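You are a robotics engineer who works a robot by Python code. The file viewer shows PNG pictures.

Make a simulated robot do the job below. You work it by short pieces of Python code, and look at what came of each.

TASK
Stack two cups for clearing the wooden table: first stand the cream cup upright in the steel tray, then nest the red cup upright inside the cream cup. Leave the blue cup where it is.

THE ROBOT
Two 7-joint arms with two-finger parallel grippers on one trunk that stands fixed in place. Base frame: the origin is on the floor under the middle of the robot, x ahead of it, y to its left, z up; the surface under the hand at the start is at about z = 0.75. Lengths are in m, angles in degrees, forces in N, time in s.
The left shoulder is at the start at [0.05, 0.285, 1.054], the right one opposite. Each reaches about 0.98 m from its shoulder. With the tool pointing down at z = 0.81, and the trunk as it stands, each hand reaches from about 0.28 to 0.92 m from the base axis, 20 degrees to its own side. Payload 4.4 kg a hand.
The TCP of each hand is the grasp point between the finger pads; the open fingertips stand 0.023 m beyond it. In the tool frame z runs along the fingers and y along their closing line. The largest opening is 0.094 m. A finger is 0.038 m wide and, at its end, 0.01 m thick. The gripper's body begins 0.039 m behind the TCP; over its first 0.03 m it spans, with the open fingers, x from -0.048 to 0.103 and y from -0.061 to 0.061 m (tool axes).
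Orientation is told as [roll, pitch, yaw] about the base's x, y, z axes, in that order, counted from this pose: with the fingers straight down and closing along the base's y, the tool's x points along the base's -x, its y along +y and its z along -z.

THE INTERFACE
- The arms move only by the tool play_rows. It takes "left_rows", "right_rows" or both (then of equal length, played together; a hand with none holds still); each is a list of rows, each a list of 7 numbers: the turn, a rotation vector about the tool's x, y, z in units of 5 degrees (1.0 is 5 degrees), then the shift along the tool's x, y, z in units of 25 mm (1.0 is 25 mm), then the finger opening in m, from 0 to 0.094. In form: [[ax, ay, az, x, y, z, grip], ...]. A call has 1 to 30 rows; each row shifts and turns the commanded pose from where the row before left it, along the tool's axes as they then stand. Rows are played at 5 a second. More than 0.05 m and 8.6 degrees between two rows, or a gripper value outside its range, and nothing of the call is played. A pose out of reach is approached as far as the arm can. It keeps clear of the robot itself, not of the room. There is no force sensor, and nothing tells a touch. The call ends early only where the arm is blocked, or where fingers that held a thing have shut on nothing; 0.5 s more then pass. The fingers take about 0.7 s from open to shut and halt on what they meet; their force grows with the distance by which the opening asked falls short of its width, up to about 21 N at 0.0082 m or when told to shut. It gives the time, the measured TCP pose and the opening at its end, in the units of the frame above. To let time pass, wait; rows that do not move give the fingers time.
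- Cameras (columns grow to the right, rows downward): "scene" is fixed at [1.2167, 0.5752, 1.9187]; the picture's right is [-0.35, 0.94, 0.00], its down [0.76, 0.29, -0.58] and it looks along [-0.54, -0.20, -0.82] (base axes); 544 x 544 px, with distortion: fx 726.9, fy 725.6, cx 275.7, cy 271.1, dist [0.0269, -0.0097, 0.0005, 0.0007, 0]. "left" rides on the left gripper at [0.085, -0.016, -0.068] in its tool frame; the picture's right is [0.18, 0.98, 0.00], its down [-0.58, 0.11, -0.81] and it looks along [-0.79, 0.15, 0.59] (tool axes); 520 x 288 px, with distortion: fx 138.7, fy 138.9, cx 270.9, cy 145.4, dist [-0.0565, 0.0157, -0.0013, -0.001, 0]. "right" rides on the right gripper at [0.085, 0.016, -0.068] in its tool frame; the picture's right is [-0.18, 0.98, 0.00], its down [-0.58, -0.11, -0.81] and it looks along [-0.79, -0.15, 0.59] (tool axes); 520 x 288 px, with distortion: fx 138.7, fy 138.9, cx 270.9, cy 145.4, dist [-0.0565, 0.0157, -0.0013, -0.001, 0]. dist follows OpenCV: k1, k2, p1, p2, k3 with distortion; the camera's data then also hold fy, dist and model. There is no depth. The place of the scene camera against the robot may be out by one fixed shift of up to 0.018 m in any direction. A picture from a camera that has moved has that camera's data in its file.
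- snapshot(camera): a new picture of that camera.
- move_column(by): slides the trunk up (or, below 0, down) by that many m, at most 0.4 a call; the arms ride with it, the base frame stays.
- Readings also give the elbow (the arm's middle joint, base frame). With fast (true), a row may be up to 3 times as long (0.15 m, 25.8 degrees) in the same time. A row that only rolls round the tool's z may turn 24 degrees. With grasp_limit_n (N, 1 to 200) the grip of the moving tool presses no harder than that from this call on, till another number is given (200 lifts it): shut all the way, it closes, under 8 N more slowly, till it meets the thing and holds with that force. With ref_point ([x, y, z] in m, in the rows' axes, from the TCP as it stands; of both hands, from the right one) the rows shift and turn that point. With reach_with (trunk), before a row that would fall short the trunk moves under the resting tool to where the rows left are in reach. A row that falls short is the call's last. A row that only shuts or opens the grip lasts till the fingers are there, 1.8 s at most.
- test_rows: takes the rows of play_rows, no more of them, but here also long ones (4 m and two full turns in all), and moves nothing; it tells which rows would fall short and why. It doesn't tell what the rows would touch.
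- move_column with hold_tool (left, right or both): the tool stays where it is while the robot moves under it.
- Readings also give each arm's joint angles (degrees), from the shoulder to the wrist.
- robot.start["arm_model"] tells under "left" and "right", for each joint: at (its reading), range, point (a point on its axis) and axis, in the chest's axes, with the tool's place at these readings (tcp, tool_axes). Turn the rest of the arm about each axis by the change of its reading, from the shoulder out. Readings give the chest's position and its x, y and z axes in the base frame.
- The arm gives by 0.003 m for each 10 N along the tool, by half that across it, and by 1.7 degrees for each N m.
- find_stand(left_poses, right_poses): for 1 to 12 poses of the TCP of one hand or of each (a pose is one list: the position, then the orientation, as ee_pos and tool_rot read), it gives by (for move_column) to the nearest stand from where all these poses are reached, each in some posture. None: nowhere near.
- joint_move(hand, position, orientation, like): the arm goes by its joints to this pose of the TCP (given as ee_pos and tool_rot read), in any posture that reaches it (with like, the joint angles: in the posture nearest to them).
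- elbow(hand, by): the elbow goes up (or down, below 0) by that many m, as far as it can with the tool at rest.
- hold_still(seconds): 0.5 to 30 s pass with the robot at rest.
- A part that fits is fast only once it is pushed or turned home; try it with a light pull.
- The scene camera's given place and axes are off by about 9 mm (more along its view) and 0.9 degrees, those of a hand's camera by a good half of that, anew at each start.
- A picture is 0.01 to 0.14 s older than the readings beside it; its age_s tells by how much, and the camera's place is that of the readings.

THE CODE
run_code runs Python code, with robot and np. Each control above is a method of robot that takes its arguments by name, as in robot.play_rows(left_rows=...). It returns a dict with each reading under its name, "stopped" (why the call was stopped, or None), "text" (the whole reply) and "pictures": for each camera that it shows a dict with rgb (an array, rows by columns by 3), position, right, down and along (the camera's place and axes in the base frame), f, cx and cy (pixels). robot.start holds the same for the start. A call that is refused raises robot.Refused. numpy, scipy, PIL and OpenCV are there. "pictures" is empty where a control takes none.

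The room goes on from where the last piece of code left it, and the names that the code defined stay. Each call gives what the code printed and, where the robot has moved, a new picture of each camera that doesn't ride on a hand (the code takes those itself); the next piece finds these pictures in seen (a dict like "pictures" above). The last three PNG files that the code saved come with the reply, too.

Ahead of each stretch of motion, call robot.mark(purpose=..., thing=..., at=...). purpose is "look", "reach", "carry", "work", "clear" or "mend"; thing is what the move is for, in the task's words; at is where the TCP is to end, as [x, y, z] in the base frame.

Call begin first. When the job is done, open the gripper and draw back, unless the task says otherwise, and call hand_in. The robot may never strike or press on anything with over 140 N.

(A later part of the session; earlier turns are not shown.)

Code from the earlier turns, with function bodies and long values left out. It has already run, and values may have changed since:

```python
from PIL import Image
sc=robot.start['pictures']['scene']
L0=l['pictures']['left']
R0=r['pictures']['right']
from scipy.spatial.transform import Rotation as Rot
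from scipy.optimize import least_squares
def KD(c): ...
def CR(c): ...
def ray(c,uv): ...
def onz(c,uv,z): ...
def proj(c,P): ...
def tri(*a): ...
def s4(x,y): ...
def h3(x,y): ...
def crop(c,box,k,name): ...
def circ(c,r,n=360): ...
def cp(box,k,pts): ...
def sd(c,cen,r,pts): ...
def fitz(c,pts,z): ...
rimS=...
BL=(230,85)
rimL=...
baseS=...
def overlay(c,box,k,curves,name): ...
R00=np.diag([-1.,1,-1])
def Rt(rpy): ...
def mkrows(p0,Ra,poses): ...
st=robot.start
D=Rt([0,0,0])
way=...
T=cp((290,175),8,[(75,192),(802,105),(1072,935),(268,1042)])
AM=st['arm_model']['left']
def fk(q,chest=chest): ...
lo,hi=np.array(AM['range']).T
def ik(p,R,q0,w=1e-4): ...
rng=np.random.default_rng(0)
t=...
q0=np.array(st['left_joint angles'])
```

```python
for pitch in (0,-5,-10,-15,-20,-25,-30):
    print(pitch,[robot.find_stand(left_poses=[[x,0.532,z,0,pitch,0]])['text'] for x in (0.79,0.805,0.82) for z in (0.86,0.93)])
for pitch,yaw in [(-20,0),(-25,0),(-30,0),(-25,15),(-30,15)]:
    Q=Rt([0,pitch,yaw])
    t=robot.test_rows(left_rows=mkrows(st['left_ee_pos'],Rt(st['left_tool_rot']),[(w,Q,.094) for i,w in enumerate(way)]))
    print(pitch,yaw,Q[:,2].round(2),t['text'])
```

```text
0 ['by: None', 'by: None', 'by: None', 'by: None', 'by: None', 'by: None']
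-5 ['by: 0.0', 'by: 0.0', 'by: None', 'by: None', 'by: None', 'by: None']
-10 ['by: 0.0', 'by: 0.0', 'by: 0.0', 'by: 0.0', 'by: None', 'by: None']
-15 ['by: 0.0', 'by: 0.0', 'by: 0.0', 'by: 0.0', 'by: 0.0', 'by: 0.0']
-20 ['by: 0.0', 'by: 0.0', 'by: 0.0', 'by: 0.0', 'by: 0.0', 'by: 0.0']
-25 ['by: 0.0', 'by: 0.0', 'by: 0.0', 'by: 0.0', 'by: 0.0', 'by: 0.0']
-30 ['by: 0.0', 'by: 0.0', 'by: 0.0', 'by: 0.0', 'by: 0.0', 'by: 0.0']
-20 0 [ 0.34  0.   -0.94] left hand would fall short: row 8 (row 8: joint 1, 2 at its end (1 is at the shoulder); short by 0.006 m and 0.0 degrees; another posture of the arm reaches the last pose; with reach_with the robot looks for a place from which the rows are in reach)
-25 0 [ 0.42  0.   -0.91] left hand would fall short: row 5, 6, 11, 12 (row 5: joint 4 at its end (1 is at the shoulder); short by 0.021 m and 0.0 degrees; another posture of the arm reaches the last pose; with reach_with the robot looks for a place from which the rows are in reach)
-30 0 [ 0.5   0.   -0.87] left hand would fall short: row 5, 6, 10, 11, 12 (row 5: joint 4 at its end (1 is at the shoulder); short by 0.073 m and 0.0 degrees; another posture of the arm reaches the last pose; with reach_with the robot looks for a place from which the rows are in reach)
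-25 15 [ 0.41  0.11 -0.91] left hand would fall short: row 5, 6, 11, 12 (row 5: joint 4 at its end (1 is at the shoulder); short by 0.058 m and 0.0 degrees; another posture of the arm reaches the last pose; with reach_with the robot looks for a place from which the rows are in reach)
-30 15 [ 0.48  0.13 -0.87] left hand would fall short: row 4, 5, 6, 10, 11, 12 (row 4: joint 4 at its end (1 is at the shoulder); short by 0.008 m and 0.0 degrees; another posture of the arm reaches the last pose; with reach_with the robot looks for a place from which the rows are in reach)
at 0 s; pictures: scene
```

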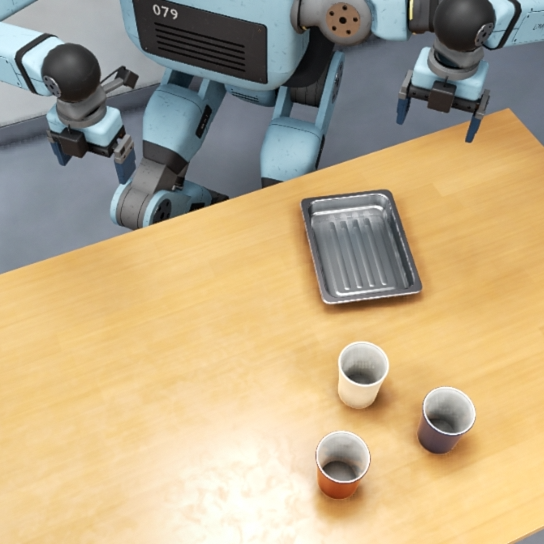

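```python
Q=Rt([0,-15,0])
pre=np.array([0.621,0.517,0.945])
q1,e=ik(pre,Q,np.array([72,62,-60,90,84,-100,20.]));print(q1.round(1),e,fk(q1)[2][3].round(3))
zs=[fk(q0+(q1-q0)*s)[0] for s in np.linspace(0,1,11)]
print(np.round(zs,3))
assert min(z[2] for z in zs)>0.93
robot.mark(purpose='reach',thing='cream cup',at=[0.645,0.517,0.856])
r=robot.joint_move(hand='left',position=pre.tolist(),orientation=[0,-15,0],like=q1.tolist())
print(r['text'])
L1=robot.snapshot(camera='left')['pictures']['left']
Image.fromarray(L1['rgb']).resize((1560,864),Image.LANCZOS).save('l.png')
```

```text
[ 70.6  67.4 -58.5  95.7  77.4 -90.5  24.7] 6.006410197975636e-06 [0.22  0.666 1.006]
[[0.378 0.517 1.151]
 [0.392 0.543 1.13 ]
 [0.408 0.564 1.105]
 [0.427 0.578 1.079]
 [0.449 0.586 1.052]
 [0.474 0.588 1.026]
 [0.502 0.583 1.002]
 [0.531 0.572 0.981]
 [0.561 0.556 0.964]
 [0.591 0.538 0.952]
 [0.621 0.517 0.945]]
clock: 3.0
left_ee_pos: [0.6216, 0.5169, 0.9449]
left_tool_rot: [0.2, -15.0, 0.1]
left_width: 0.0938
left_joint angles: [69.2, 67.0, -56.4, 95.7, 76.8, -91.5, 24.7]
left_elbow: [0.2222, 0.6671, 1.0002]
right_ee_pos: [0.5883, 0.0409, 1.0799]
right_tool_rot: [0.0, 0.0, 0.0]
right_width: 0.094
right_joint angles: [100.0, 7.8, -77.0, 79.3, -82.7, 105.8, -106.3]
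right_elbow: [0.4646, -0.3259, 1.13]
trunk travel left (down, up): [-0.134, 0.43]
chest position: [-0.0006, 0.0, 1.055]
chest axes: [[1.0, 0.0, -0.0001], [0.0, 1.0, 0.0001], [0.0001, -0.0001, 1.0]]
at 3 s; pictures: scene, l.png
```

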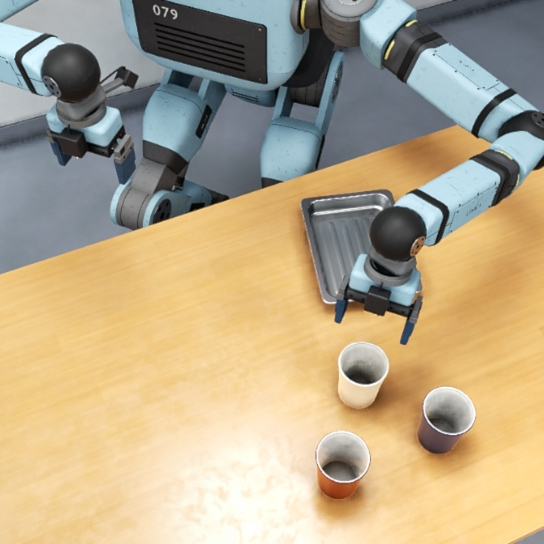

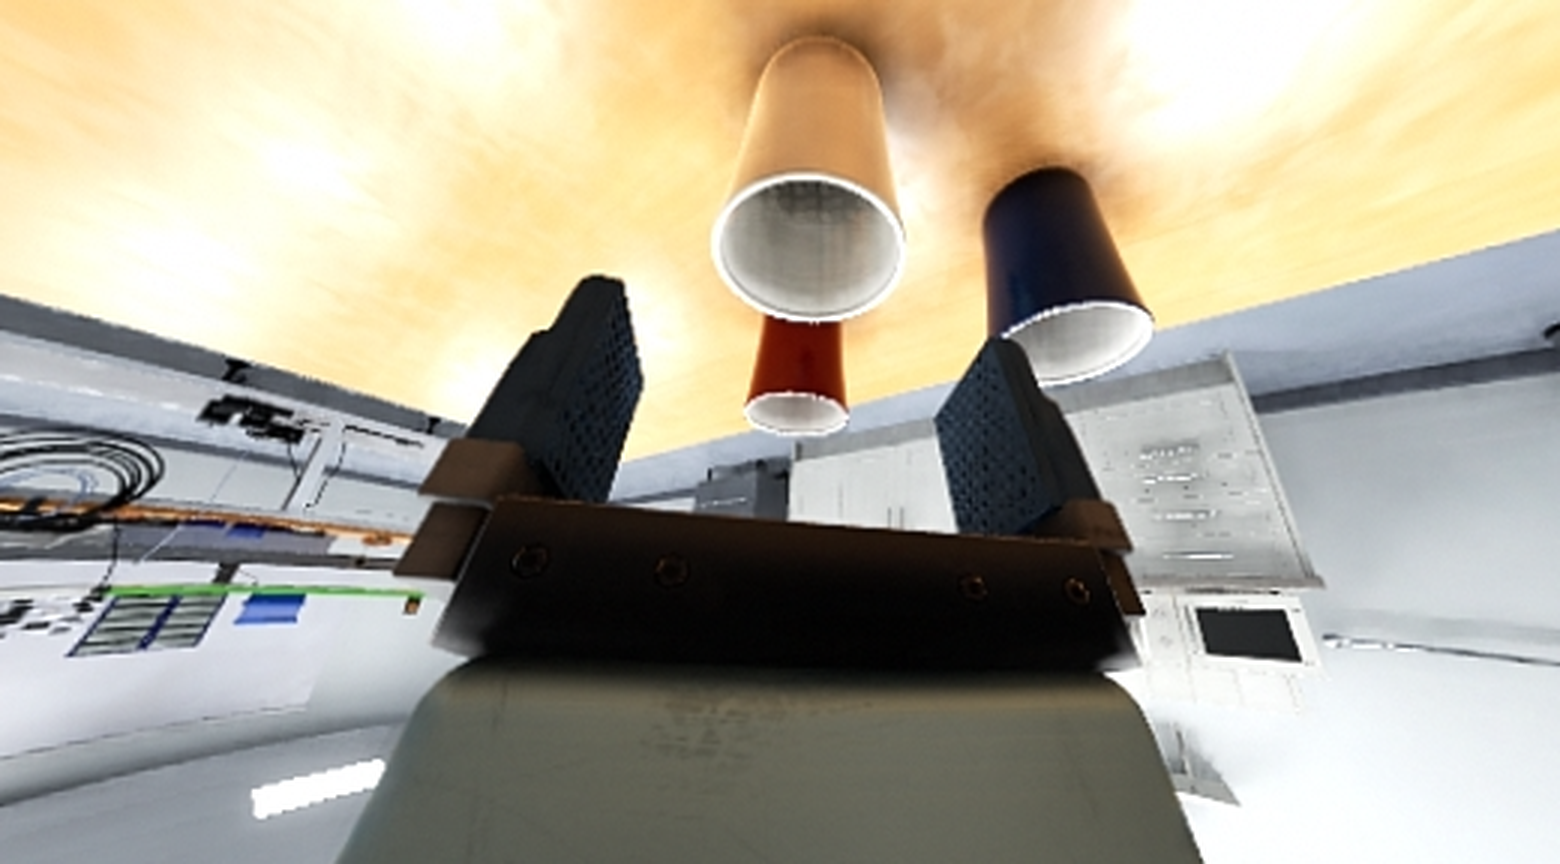

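```python
S1=seen['scene'];r1=r
crop(L1,(225,0,395,155),8,'l.png')
crop(S1,(325,270,435,360),10,'a.png')
def tool2base(r,P): return np.array(r['left_ee_pos'])+np.atleast_2d(P)@Rt(r['left_tool_rot']).T
def seg(a,b,n=30): return np.linspace(a,b,n)
cur=[]
for s in (-1,1):
    y=s*0.0469
    cur+= [tool2base(r,seg([-.019,y,.023],[.019,y,.023])),tool2base(r,seg([-.019,y,.023],[-.019,y,-.03])),tool2base(r,seg([.019,y,.023],[.019,y,-.03]))]
overlay(L1,(130,80,390,210),6,cur,'h.png')
```

```text
at 3 s; pictures: l.png, a.png, h.png
```

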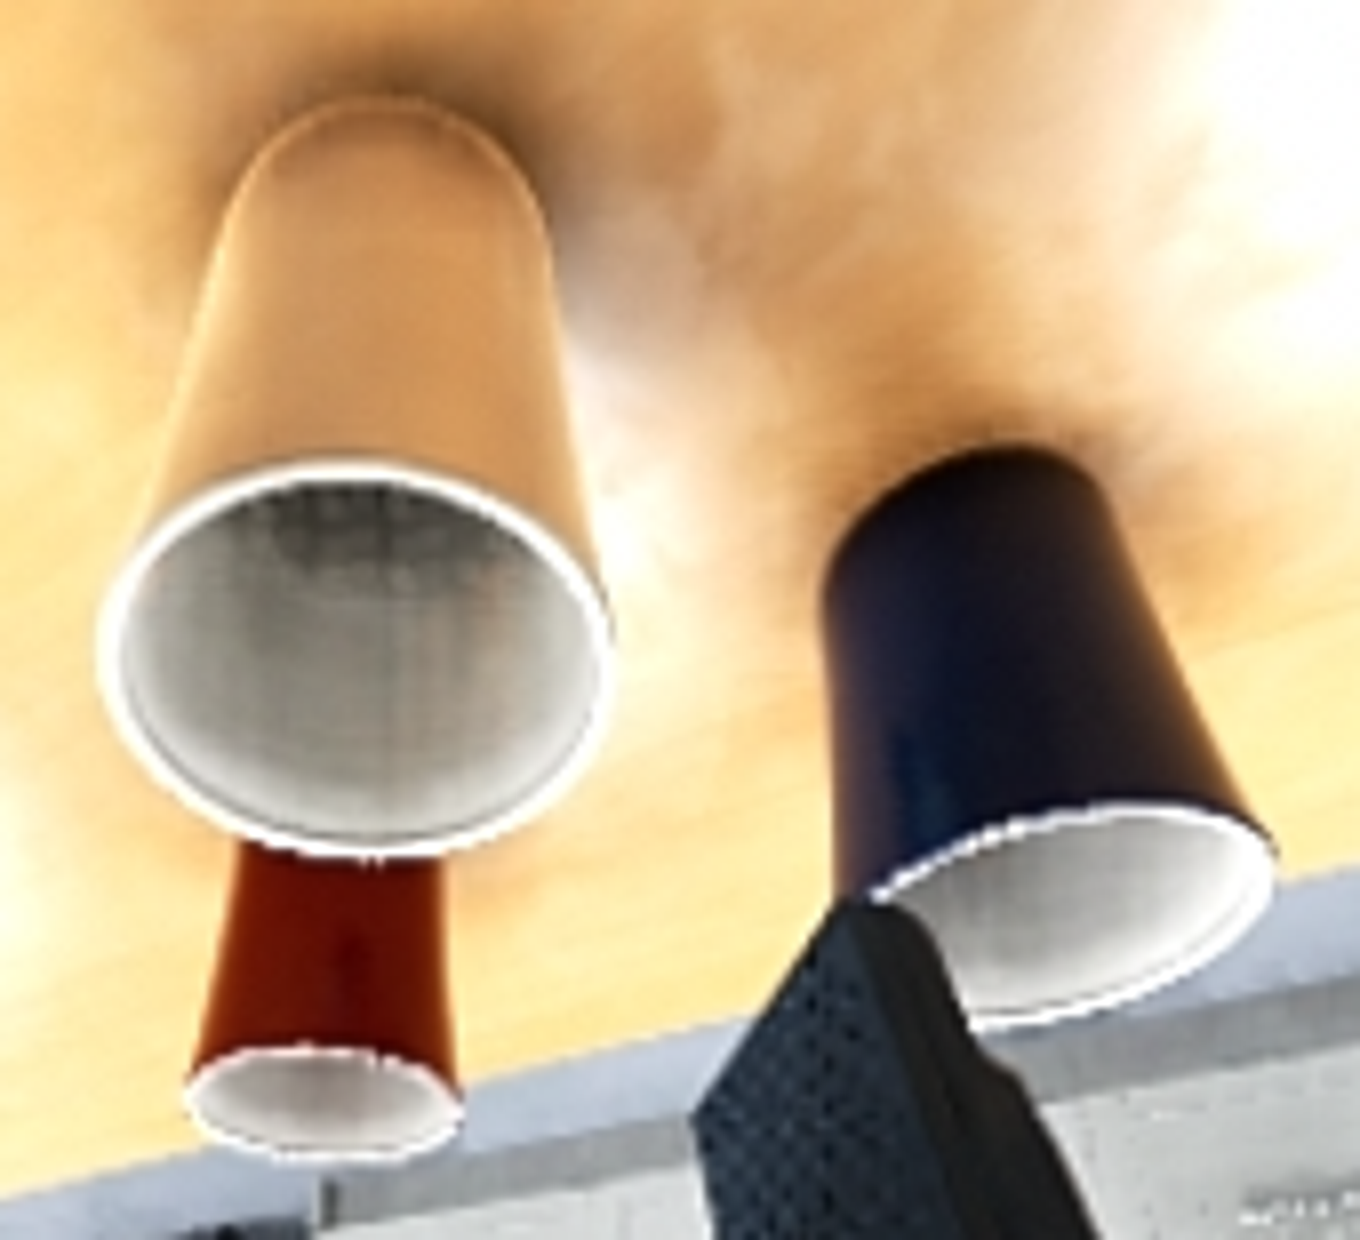

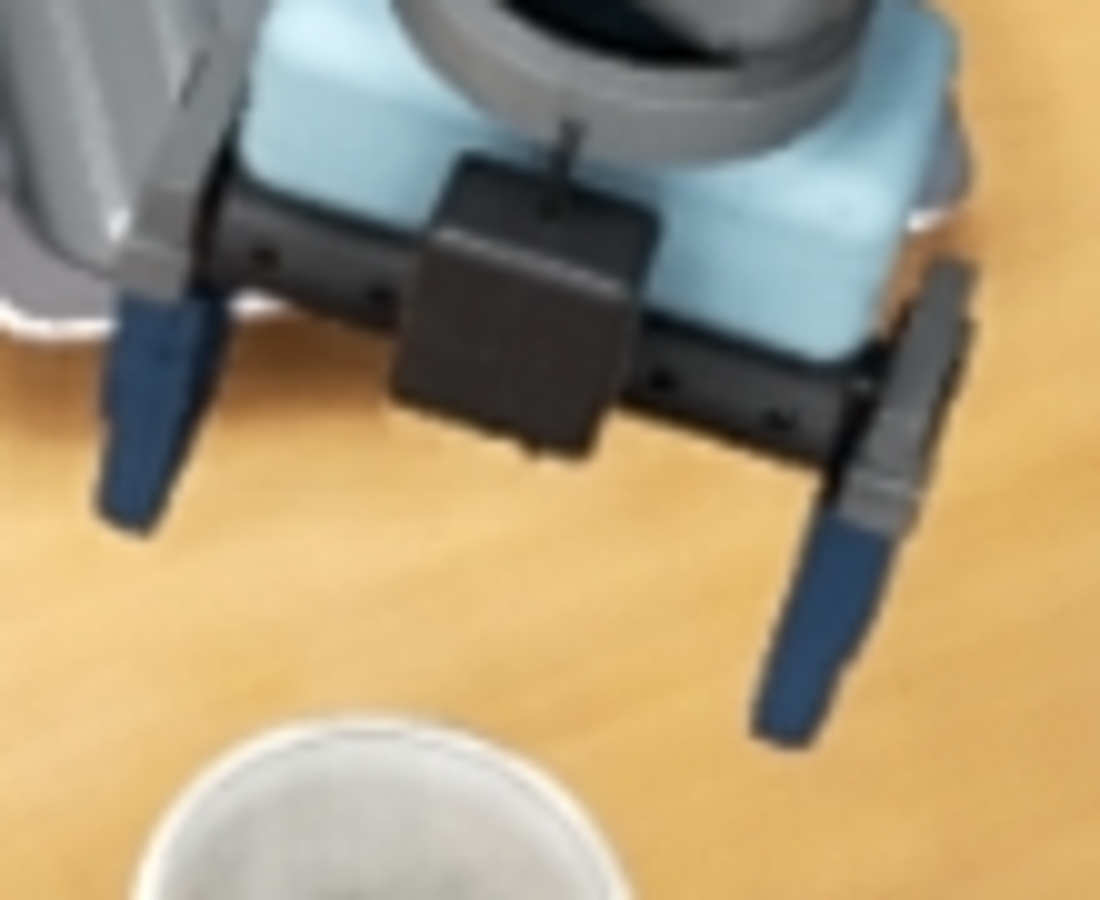

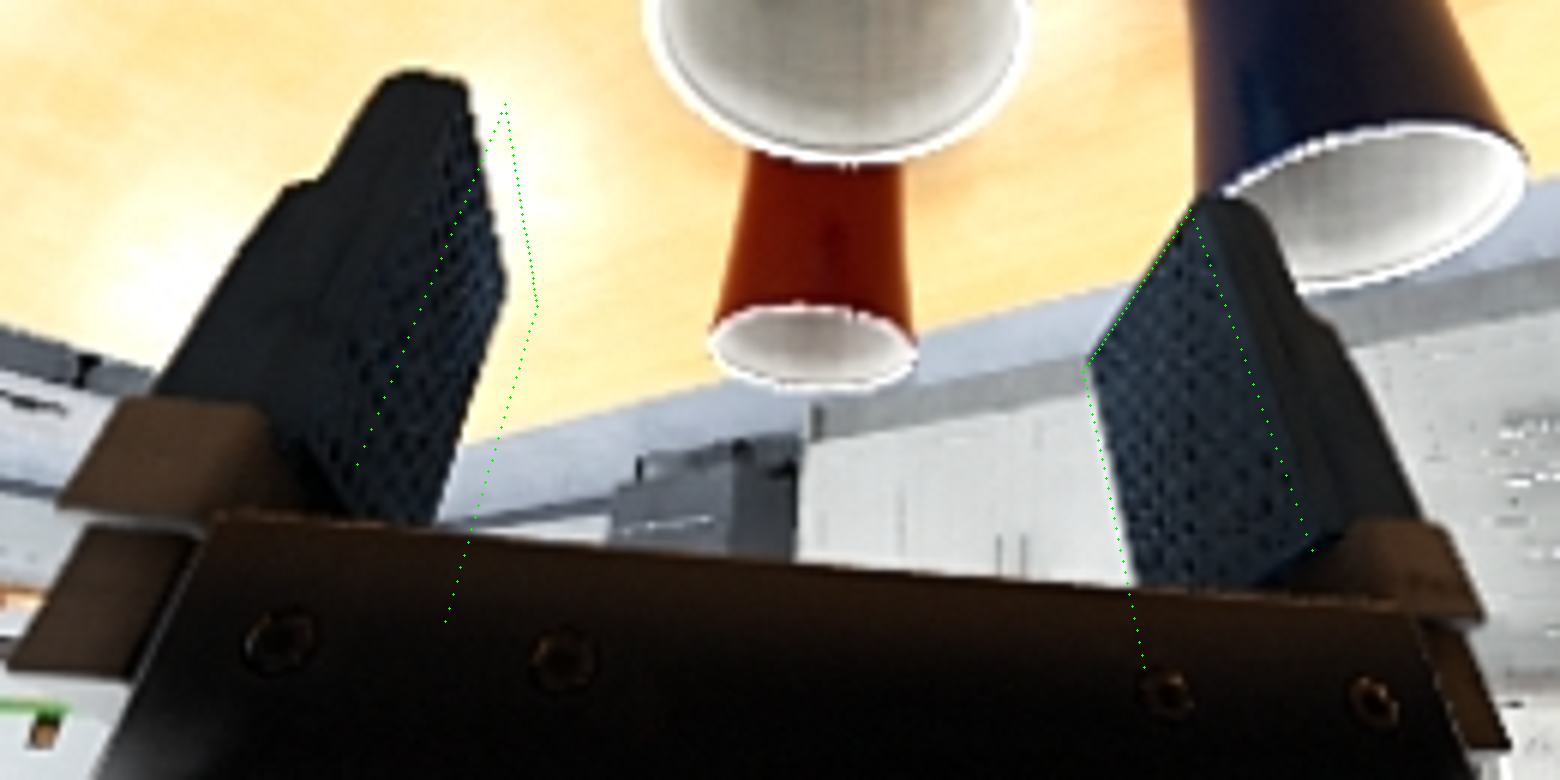

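```python
B1=(225,0)
rimL1={'cream':cp(B1,8,[(345,455),(97,645),(617,660),(365,860),(160,525),(250,470),(450,472),(545,532),(572,762),(480,835),(245,838),(150,768)]),
'red':cp(B1,8,[(320,1045),(185,1098),(465,1113),(340,1162),(235,1053),(415,1063),(420,1150),(240,1146)]),
'blue':cp(B1,8,[(1130,800),(1277,860),(1010,1030),(1140,1003),(1230,945),(1220,808),(1000,820),(900,870)])}
baseL1={'cream':cp(B1,8,[(385,93),(310,112),(255,160),(460,113),(520,165),(545,220),(228,210)]),
'blue':cp(B1,8,[(1010,443),(940,462),(870,510),(830,570),(1075,460),(1100,488)])}
baseL0={'blue':cp(BL,12,[(745,300),(690,320),(800,320)]),'cream':cp(BL,12,[(345,165)])}
rimR0={'red':np.array([h3(*p) for p in [(1342,340),(1506,281),(1410,286),(1436,336),(1365,352),(1480,270)]])}
fingL=cp((130,80),6,[(468,78),(508,285),(1195,195),(1088,357)])  # (+x,-y),(-x,-y),(+x,+y),(-x,+y)
fingEdge=cp((130,80),6,[(437,520),(1137,585)])
tipsS=[(st,'left',cp((380,0),7,[(134,868),(619,996)])),(st,'right',cp((30,100),8,[(262,524),(742,673)])),(r1,'left',cp((325,270),10,[(122,528),(781,744)]))]
def adj(c,v):
    M=CR(c);M2=Rot.from_rotvec(v[3:]).as_matrix()@M
    d=dict(c);d['position']=np.array(c['position'])+M.T@v[:3];d['right'],d['down'],d['along']=M2;return d
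def cres(c,cen,rad,pts):
    q=proj(c,circ(cen,rad,120));out=[]
    a=q;b=np.roll(q,-1,0);e=b-a
    for p in pts:
        t=np.clip(((p-a)*e).sum(1)/(e*e).sum(1),0,1);dv=p-(a+t[:,None]*e);dd=np.linalg.norm(dv,axis=1);i=dd.argmin()
        out.append(dd[i]*np.sign(e[i,0]*dv[i,1]-e[i,1]*dv[i,0]))
    return np.array(out)
names=['cream','red','blue']
obs=[('S',sc,rimS,baseS),('L',L0,rimL,baseL0),('L',L1,rimL1,baseL1),('R',R0,rimR0,{})]
def unpack(v): return dict(S=v[0:6],L=v[6:12],R=v[12:18],xy={n:v[18+2*i:20+2*i] for i,n in enumerate(names)},zr=v[24],rr=v[25],zt=v[26],rb=v[27],g=v[28],tz=v[29],hw=v[30])
def res(v,show=False):
    u=unpack(v);o=[]
    o+=[u['S'][:3]/0.01,u['S'][3:]/np.radians(.7),u['L'][:3]/0.003,u['L'][3:]/np.radians(.4),u['R'][:3]/0.003,u['R'][3:]/np.radians(.4),[(u['zt']-.75)/.005,(u['g']-.047)/.001,(u['tz']-.023)/.001,(u['hw']-.019)/.0005]]
    for k,c,rim,base in obs:
        c=adj(c,u[k])
        for n in rim:o.append(cres(c,[*u['xy'][n],u['zr']],u['rr'],rim[n])/(.5 if k!='R' else 1))
        for n in base:o.append(cres(c,[*u['xy'][n],u['zt']+.002],u['rb'],base[n])/.8)
    c=adj(L1,u['L']);g,tz,hw=u['g'],u['tz'],u['hw']
    o.append((proj(c,tool2base(r1,[[hw,-g,tz],[-hw,-g,tz],[hw,g,tz],[-hw,g,tz]]))-fingL).ravel()/.7)
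    for s,p in zip((-1,1),fingEdge):
        a,b=proj(c,tool2base(r1,[[-hw,s*g,tz],[-hw,s*g,-.03]]));e=(b-a)/np.linalg.norm(b-a);o.append([(e[0]*(p-a)[1]-e[1]*(p-a)[0])/.7])
    c=adj(sc,u['S'])
    for rr,h,pts in tipsS:
        P=np.array(rr[h+'_ee_pos'])+np.array([[-hw,-g-.005,tz],[-hw,g+.005,tz]])@Rt(rr[h+'_tool_rot']).T
        o.append((proj(c,P)-pts).ravel()/.7)
    if show:
        for x in o: print(np.round(x,1))
    return np.concatenate(o)
v0=np.r_[np.zeros(18),.645,.517,.805,.532,.675,.66,.86,.041,.75,.033,.047,.023,.019]
def solve(v0):
    s=least_squares(res,v0,x_scale=0.003,diff_step=None,loss='soft_l1',f_scale=2)
    return s
s=solve(v0);U=unpack(s.x);res(s.x,True)
np.set_printoptions(suppress=True,precision=4)
print(U);print(np.sqrt(np.diag(np.linalg.inv(s.jac.T@s.jac)))[18:])
for z in (.85,.86,.87): print(z,fitz(L1,rimL1['cream'],z),fitz(adj(L1,U['L']),rimL1['cream'],z))
```

```text
[0.1 0.4 0.8]
[ 1.4 -0.   1. ]
[0.6 0.6 1.5]
[0.3 0.1 0.4]
[0.1 0.1 0.1]
[-0.1  0.2  0.1]
[-0.2  0.7 -0.2 -1.1]
[ 0.2 -0.4  0.8  0.1 -1.1 -0.2 -1.7 -1. ]
[-0.2  0.8  1.1  0.3 -0.1  1.  -0.3  0.7]
[ 0.1  0.8  0.5  1.2 -0.4 -0.5 -0.4  0.4]
[0.1 0.7 0.3 0.6 0.2 0.7]
[-0.   0.6  0.1 -0.4 -0.5  0.1]
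[-0.6 -0.3 -0.5 -0.8 -1.  -0.5]
[ 0.3  0.3  0.3  0.4 -0.5  0.2 -0.4  0.4]
[ 0.4 -0.2 -0.4  0.5]
[-0.2 -0.1 -0.5 -0.5]
[ 0.2 -0.1 -0.6]
[-0.1]
[ 0.1 -0.2 -0.4  0.5 -1.5 -0.2  0.3 -1.2 -3.3 -1.2  1.1 -0.4]
[-0.1 -0.4  0.  -0.1 -0.1  0.2 -0.4  0.2]
[0.4 0.2 1.  2.4 0.7 0.7 1.3 0.3]
[0.7 0.4 0.1 0.7 0.9 0.5 0.1]
[ 0.2 -0.2 -0.7 -1.2 -0.5 -0.8]
[0.2 0.  1.5 2.  0.2 0.2]
[ 0.4 -0.1  0.4  0.3  0.4 -0.3 -0.1  0.5]
[-0.7]
[-0.5]
[ 0.6 -0.3  0.3 -0. ]
[0.  0.3 0.3 0.5]
[-0.3  0.2 -0.7  0.1]
{'S': array([ 0.0006,  0.0045,  0.0085,  0.0174, -0.0005,  0.0117]), 'L': array([0.0018, 0.0018, 0.0046, 0.0023, 0.001 , 0.0027]), 'R': array([ 0.0003,  0.0002,  0.0003, -0.0005,  0.0014,  0.0008]), 'xy': {'cream': array([0.6593, 0.5197]), 'red': array([0.8184, 0.5373]), 'blue': array([0.6885, 0.6677])}, 'zr': np.float64(0.8541793959724927), 'rr': np.float64(0.04094960304414596), 'zt': np.float64(0.7487605257288978), 'rb': np.float64(0.032829350716778415), 'g': np.float64(0.047747060982685226), 'tz': np.float64(0.022805788270233007), 'hw': np.float64(0.01846827805179897)}
[0.0006 0.0004 0.0008 0.0006 0.0008 0.0007 0.001  0.0002 0.0017 0.0005
 0.0003 0.0009 0.0003]
0.85 (array([0.6585, 0.5172, 0.0418]), np.float64(0.0016)) (array([0.6637, 0.5195, 0.0419]), np.float64(0.0017))
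0.86 (array([0.6484, 0.516 , 0.0387]), np.float64(0.0015)) (array([0.6535, 0.5183, 0.0388]), np.float64(0.0016))
0.87 (array([0.6383, 0.5148, 0.0357]), np.float64(0.0014)) (array([0.6434, 0.5172, 0.0358]), np.float64(0.0014))
at 3 s; pictures: none, as the robot has not moved
```

```python
from scipy.interpolate import CubicSpline
from scipy.special import comb
def bez(ctrl,n=400):
    C=np.array(ctrl,float);m=len(C)-1;t=np.linspace(0,1,n)[:,None]
    return sum(comb(m,i)*t**i*(1-t)**(m-i)*C[i] for i in range(m+1))
def timed(P,n,ra=.3,rd=.4):
    L=np.r_[0,np.cumsum(np.linalg.norm(np.diff(P,axis=0),axis=1))]
    t=np.linspace(0,1,1001);v=np.minimum(1,np.minimum(t/ra,(1-t)/rd));v=v*v*(3-2*v)*.5+v*.5
    sarc=np.cumsum(v);sarc=sarc/sarc[-1]*L[-1]
    ss=np.interp(np.arange(1,n+1)/n,t,sarc)
    return np.array([np.interp(ss,L,P[:,k]) for k in range(3)]).T
def rows_for(r,pts,g,Qq=None):
    Qq=Q if Qq is None else Qq
    gs=g if hasattr(g,'__len__') else [g]*len(pts)
    return mkrows(r['left_ee_pos'],Rt(r['left_tool_rot']),[(p,Qq,gg) for p,gg in zip(pts,gs)])
def brief(r): print({k:r[k] for k in ('stopped','clock','left_ee_pos','left_tool_rot','left_width','left_joint angles','left_elbow','chest position')})
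SA=adj(sc,U['S'])
for z in (.78,.79,.80):
    P=np.array([onz(SA,u,z) for u in T]);print(z,P.round(3).tolist(),P.mean(0).round(3),[onz(adj(L0,U['L']),u,z).round(3) for u in cp((170,0),9,[(1063,465),(537,672)])])
G=np.array([0.659,0.5196,0.849])
way=[G,G+[0,0,.07],(0.39,0.44,0.92),(0.39,0.44,0.85),(0.39,0.44,0.92),(0.79,0.537,0.92),(0.818,0.537,0.852),(0.81,0.537,0.92),(0.39,0.44,.99),(0.39,0.44,0.89),(0.39,0.44,1.0)]
print(robot.test_rows(left_rows=rows_for(r,way,.094))['text'])
p=np.array(r['left_ee_pos'])
pts=timed(bez([p,[0.645,G[1],0.925],[G[0]-.003,G[1],0.89],G]),7)
robot.mark(purpose='reach',thing='cream cup',at=G.tolist())
r=robot.play_rows(left_rows=rows_for(r,pts,.094));brief(r);r2=r
L2=robot.snapshot(camera='left')['pictures']['left']
overlay(adj(L2,U['L']),(130,20,390,210),6,[circ([*U['xy']['cream'],U['zr']],U['rr'],60),circ([*U['xy']['cream'],U['zt']+.002],U['rb'],60)],'l.png')
```

```text
0.78 [[0.313, 0.286, 0.78], [0.218, 0.448, 0.78], [0.438, 0.576, 0.78], [0.534, 0.413, 0.78]] [0.376 0.431 0.78 ] [array([0.437, 0.577, 0.78 ]), array([0.534, 0.412, 0.78 ])]
0.79 [[0.321, 0.288, 0.79], [0.227, 0.449, 0.79], [0.445, 0.576, 0.79], [0.54, 0.414, 0.79]] [0.383 0.432 0.79 ] [array([0.434, 0.575, 0.79 ]), array([0.529, 0.415, 0.79 ])]
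0.8 [[0.329, 0.291, 0.8], [0.236, 0.45, 0.8], [0.452, 0.576, 0.8], [0.546, 0.416, 0.8]] [0.391 0.433 0.8  ] [array([0.431, 0.573, 0.8  ]), array([0.524, 0.417, 0.8  ])]
every row is in reach
{'stopped': None, 'clock': 4.8, 'left_ee_pos': [0.6586, 0.5191, 0.8508], 'left_tool_rot': [-0.2, -15.1, 0.0], 'left_width': 0.0938, 'left_joint angles': [62.4, 62.6, -58.4, 88.5, 72.1, -82.1, 21.7], 'left_elbow': [0.2425, 0.6502, 0.9676], 'chest position': [-0.0007, 0.0, 1.0551]}
at 5 s; pictures: scene, l.png
```

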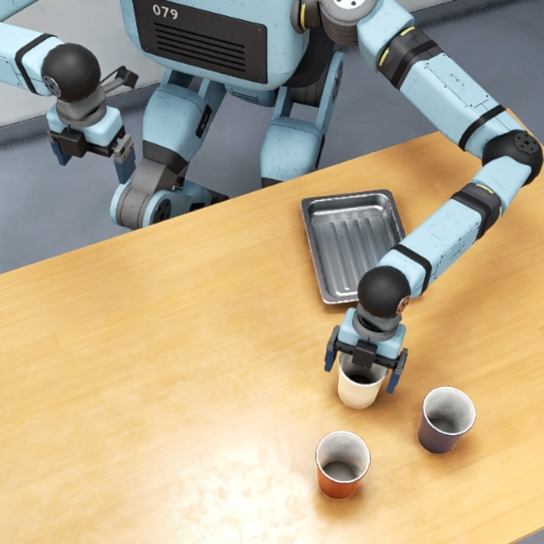

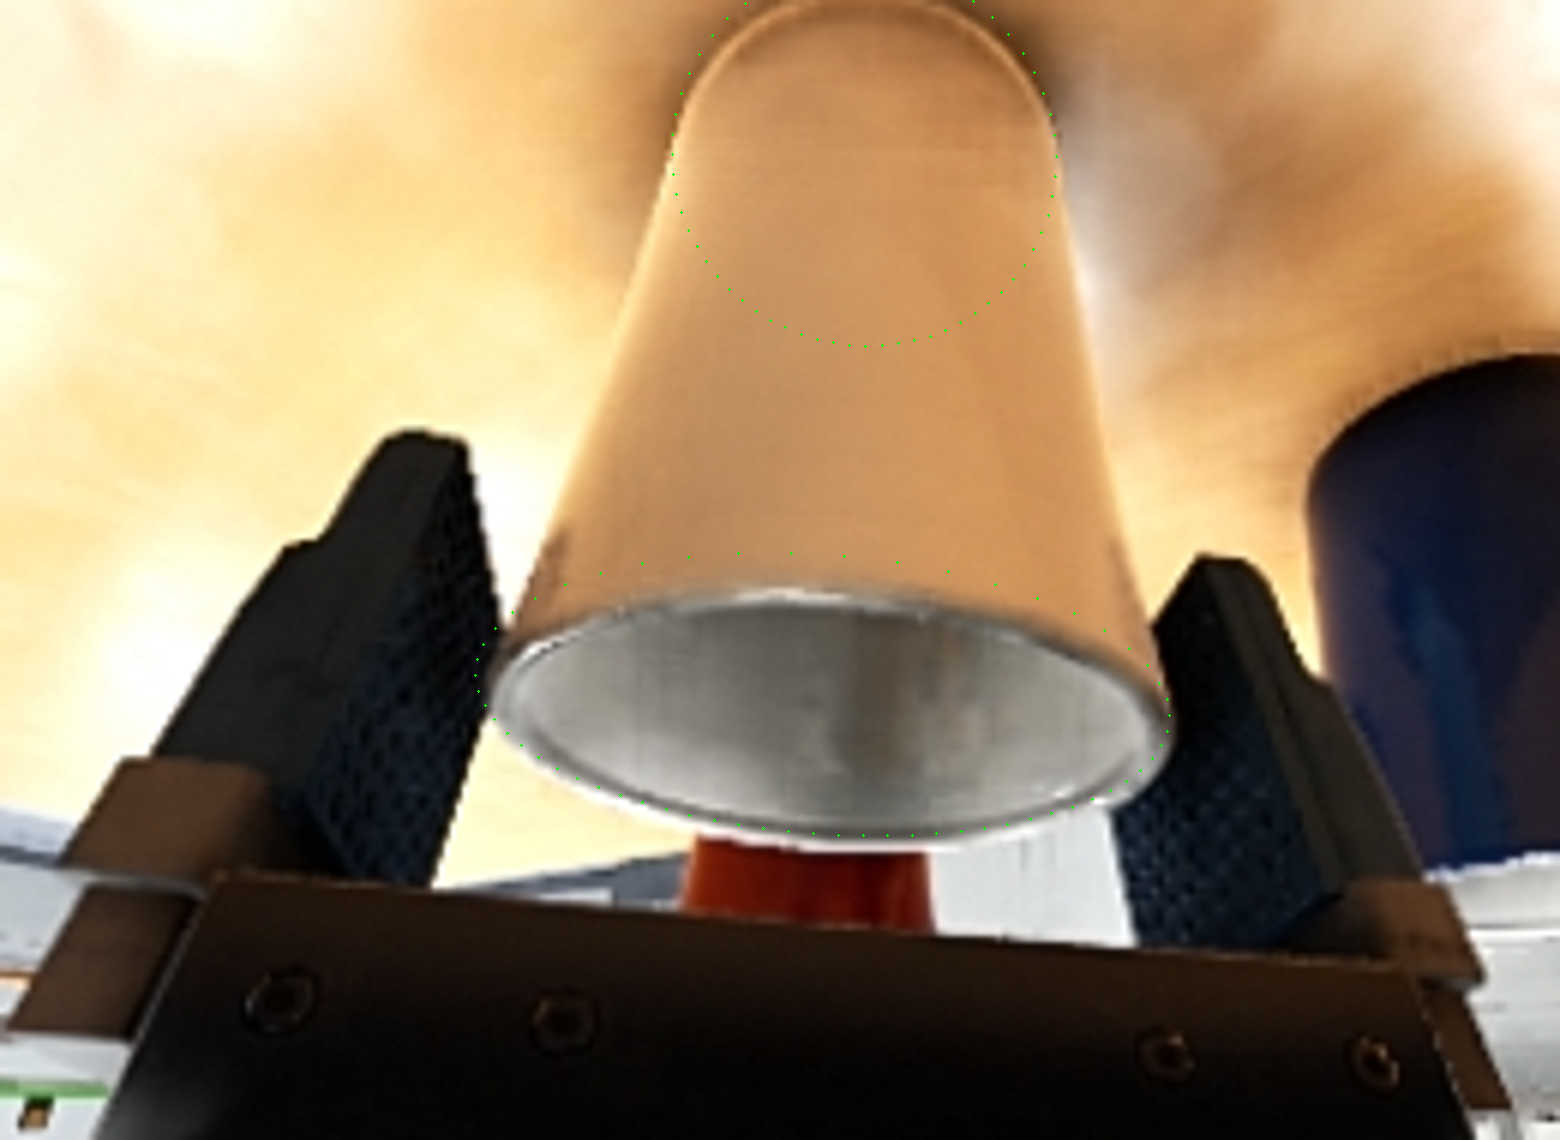

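```python
sn=robot.snapshot(camera='left');L2b=sn['pictures']['left'];print(L2['position'],L2b['position'],sn.keys())
S2=seen['scene']
r=robot.play_rows(left_rows=[[0,0,0,0,0,0,0.0]],grasp_limit_n=15);brief(r);r3=r
L3=robot.snapshot(camera='left')['pictures']['left'];print(L3['position'])
crop(L2b,(180,0,360,180),7,'l.png')
crop(L3,(180,0,360,180),7,'h.png')
```

```text
[0.5584 0.5054 0.893 ] [0.5584 0.5054 0.893 ] dict_keys(['stopped', 'text', 'taken', 'pictures'])
{'stopped': None, 'clock': 6.0, 'left_ee_pos': [0.6587, 0.5193, 0.8507], 'left_tool_rot': [-0.3, -15.1, 0.0], 'left_width': 0.0807, 'left_joint angles': [62.4, 62.6, -58.4, 88.4, 72.1, -82.1, 21.7], 'left_elbow': [0.2425, 0.6502, 0.9676], 'chest position': [-0.0006, 0.0001, 1.0551]}
[0.5585 0.5056 0.8928]
at 6 s; pictures: scene, l.png, h.png
```

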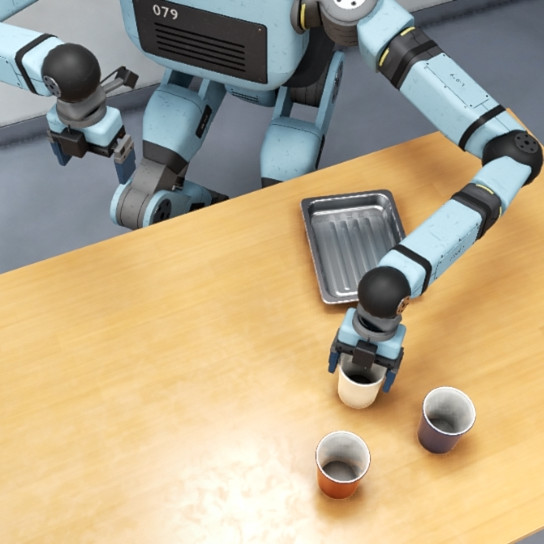

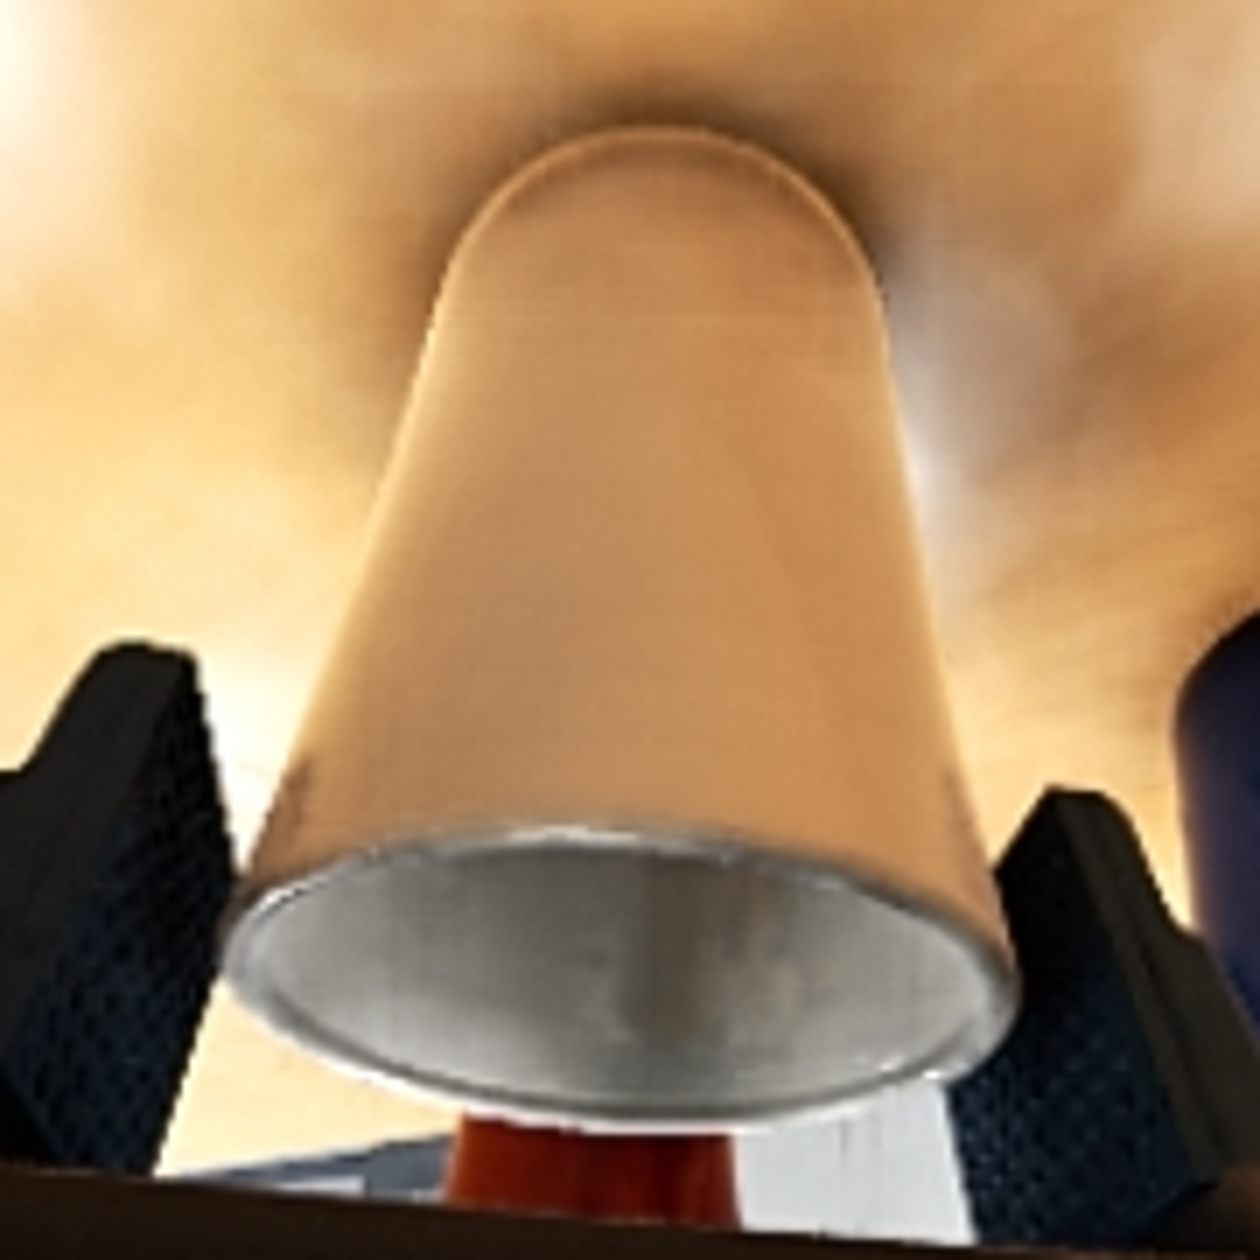

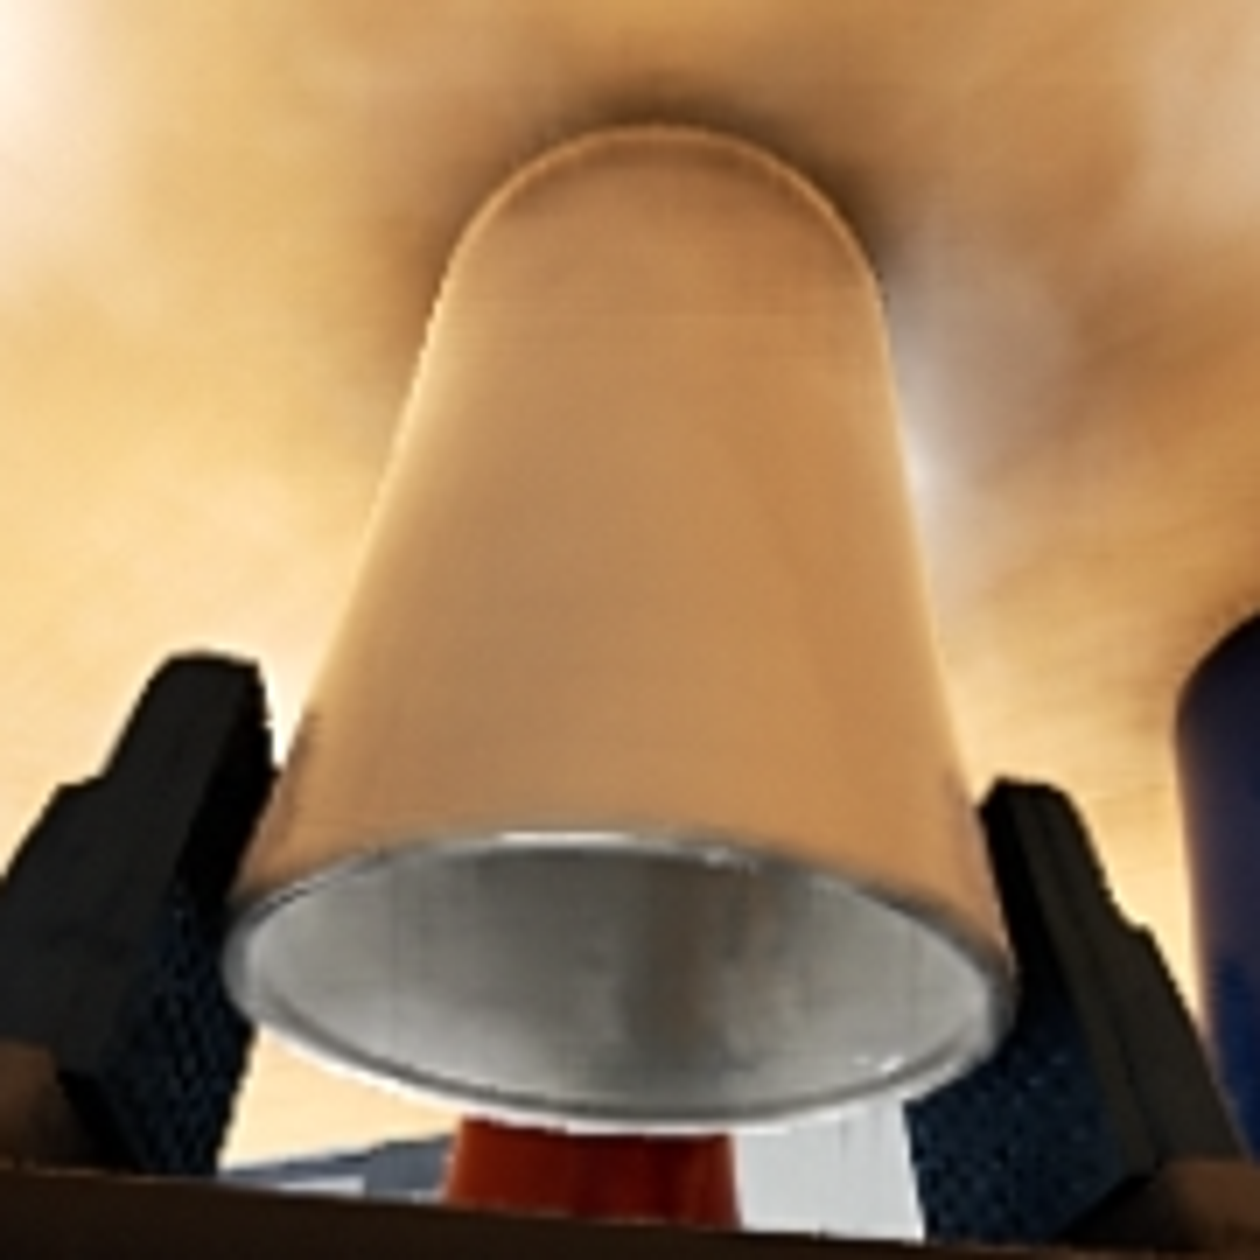

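```python
B2=(180,0)
rimL2={'cream':cp(B2,7,[(222,955),(260,890),(400,838),(570,820),(760,842),(920,900),(1018,990),(950,1078),(820,1122),(660,1135),(480,1115),(320,1060)])}
baseL2={'cream':cp(B2,7,[(665,123),(570,143),(490,200),(450,262),(760,146),(835,210),(876,285)])}
obs.append(('L',L2b,rimL2,baseL2))
s=solve(s.x);U=unpack(s.x);print(U)
print(cres(adj(L2b,U['L']),[*U['xy']['cream'],U['zr']],U['rr'],rimL2['cream']),cres(adj(L2b,U['L']),[*U['xy']['cream'],U['zt']+.002],U['rb'],baseL2['cream']))
SA=adj(sc,U['S'])
for a,b in zip(cp((290,175),8,[(455,912),(553,897),(655,885),(755,872),(1072,935),(268,1042)]),cp((170,0),9,[(625,435),(695,398),(765,365),(830,340),(1063,465),(537,672)])): print(tri((SA,a),(adj(L0,U['L']),b)))
print(np.array([onz(SA,u,.782) for u in T]).mean(0))
p=np.array(r['left_ee_pos']);zg=p[2]
TP=np.array([0.383,0.435,zg+0.014])
P=bez([p,p+[0,0,.085],p+[-.03,-.01,.09],TP+[.03,.01,.075],TP+[0,0,.075],TP])
pts=timed(P,15);print(pts)
rows=rows_for(r,pts,0.0);print(robot.test_rows(left_rows=rows)['text'])
robot.mark(purpose='carry',thing='cream cup',at=[TP[0],TP[1],zg+.003])
r=robot.play_rows(left_rows=rows);brief(r);r4=r
L4=robot.snapshot(camera='left')['pictures']['left']
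crop(L4,(180,0,360,180),7,'h.png')
Image.fromarray(L4['rgb']).resize((1560,864),Image.LANCZOS).save('l.png')
```

```text
{'S': array([-0.0006,  0.0128,  0.01  ,  0.0105, -0.0019,  0.0128]), 'L': array([ 0.0015,  0.0001,  0.0056,  0.0113,  0.0002, -0.0018]), 'R': array([ 0.0006,  0.0005,  0.0002,  0.0002,  0.0008, -0.0003]), 'xy': {'cream': array([0.6599, 0.5204]), 'red': array([0.8188, 0.5376]), 'blue': array([0.6889, 0.6673])}, 'zr': np.float64(0.8556013323348237), 'rr': np.float64(0.040750062490168056), 'zt': np.float64(0.7520710858071352), 'rb': np.float64(0.03224840302757909), 'g': np.float64(0.04757067868796307), 'tz': np.float64(0.02337896023774584), 'hw': np.float64(0.018444707640722983)}
[-1.6828 -0.793  -0.3288  0.3981  0.0134 -1.0161 -0.547  -0.2954  0.6187
  0.9686  0.6542 -0.3253] [-0.6891 -1.1354 -0.9013 -0.3616 -0.2968 -0.4062  0.0973]
(array([0.4663, 0.4399, 0.7548]), [np.float64(0.001), np.float64(0.001)])
(array([0.4525, 0.4607, 0.7529]), [np.float64(0.0018), np.float64(0.0018)])
(array([0.4398, 0.482 , 0.7522]), [np.float64(0.0016), np.float64(0.0016)])
(array([0.4289, 0.5022, 0.7543]), [np.float64(0.0006), np.float64(0.0006)])
(array([0.4394, 0.5769, 0.7841]), [np.float64(0.0008), np.float64(0.0008)])
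(array([0.535 , 0.4145, 0.7845]), [np.float64(0.0006), np.float64(0.0006)])
[0.3752 0.431  0.782 ]
[[0.6587 0.5193 0.8537]
 [0.6582 0.5191 0.8653]
 [0.6541 0.5178 0.8867]
 [0.6355 0.5121 0.911 ]
 [0.6022 0.5019 0.9252]
 [0.566  0.4908 0.9315]
 [0.5293 0.4797 0.9341]
 [0.4925 0.4685 0.934 ]
 [0.4558 0.4574 0.931 ]
 [0.4218 0.447  0.9237]
 [0.3964 0.4392 0.9093]
 [0.3854 0.4358 0.8896]
 [0.3833 0.4351 0.8746]
 [0.383  0.435  0.8668]
 [0.383  0.435  0.8647]]
every row is in reach
{'stopped': None, 'clock': 9.3, 'left_ee_pos': [0.3814, 0.4361, 0.863], 'left_tool_rot': [0.2, -14.9, -0.2], 'left_width': 0.0807, 'left_joint angles': [52.5, 93.5, -59.9, 138.4, 74.7, -73.4, 47.7], 'left_elbow': [0.0475, 0.7051, 1.0659], 'chest position': [-0.0004, 0.0002, 1.055]}
at 9 s; pictures: scene, h.png, l.png
```

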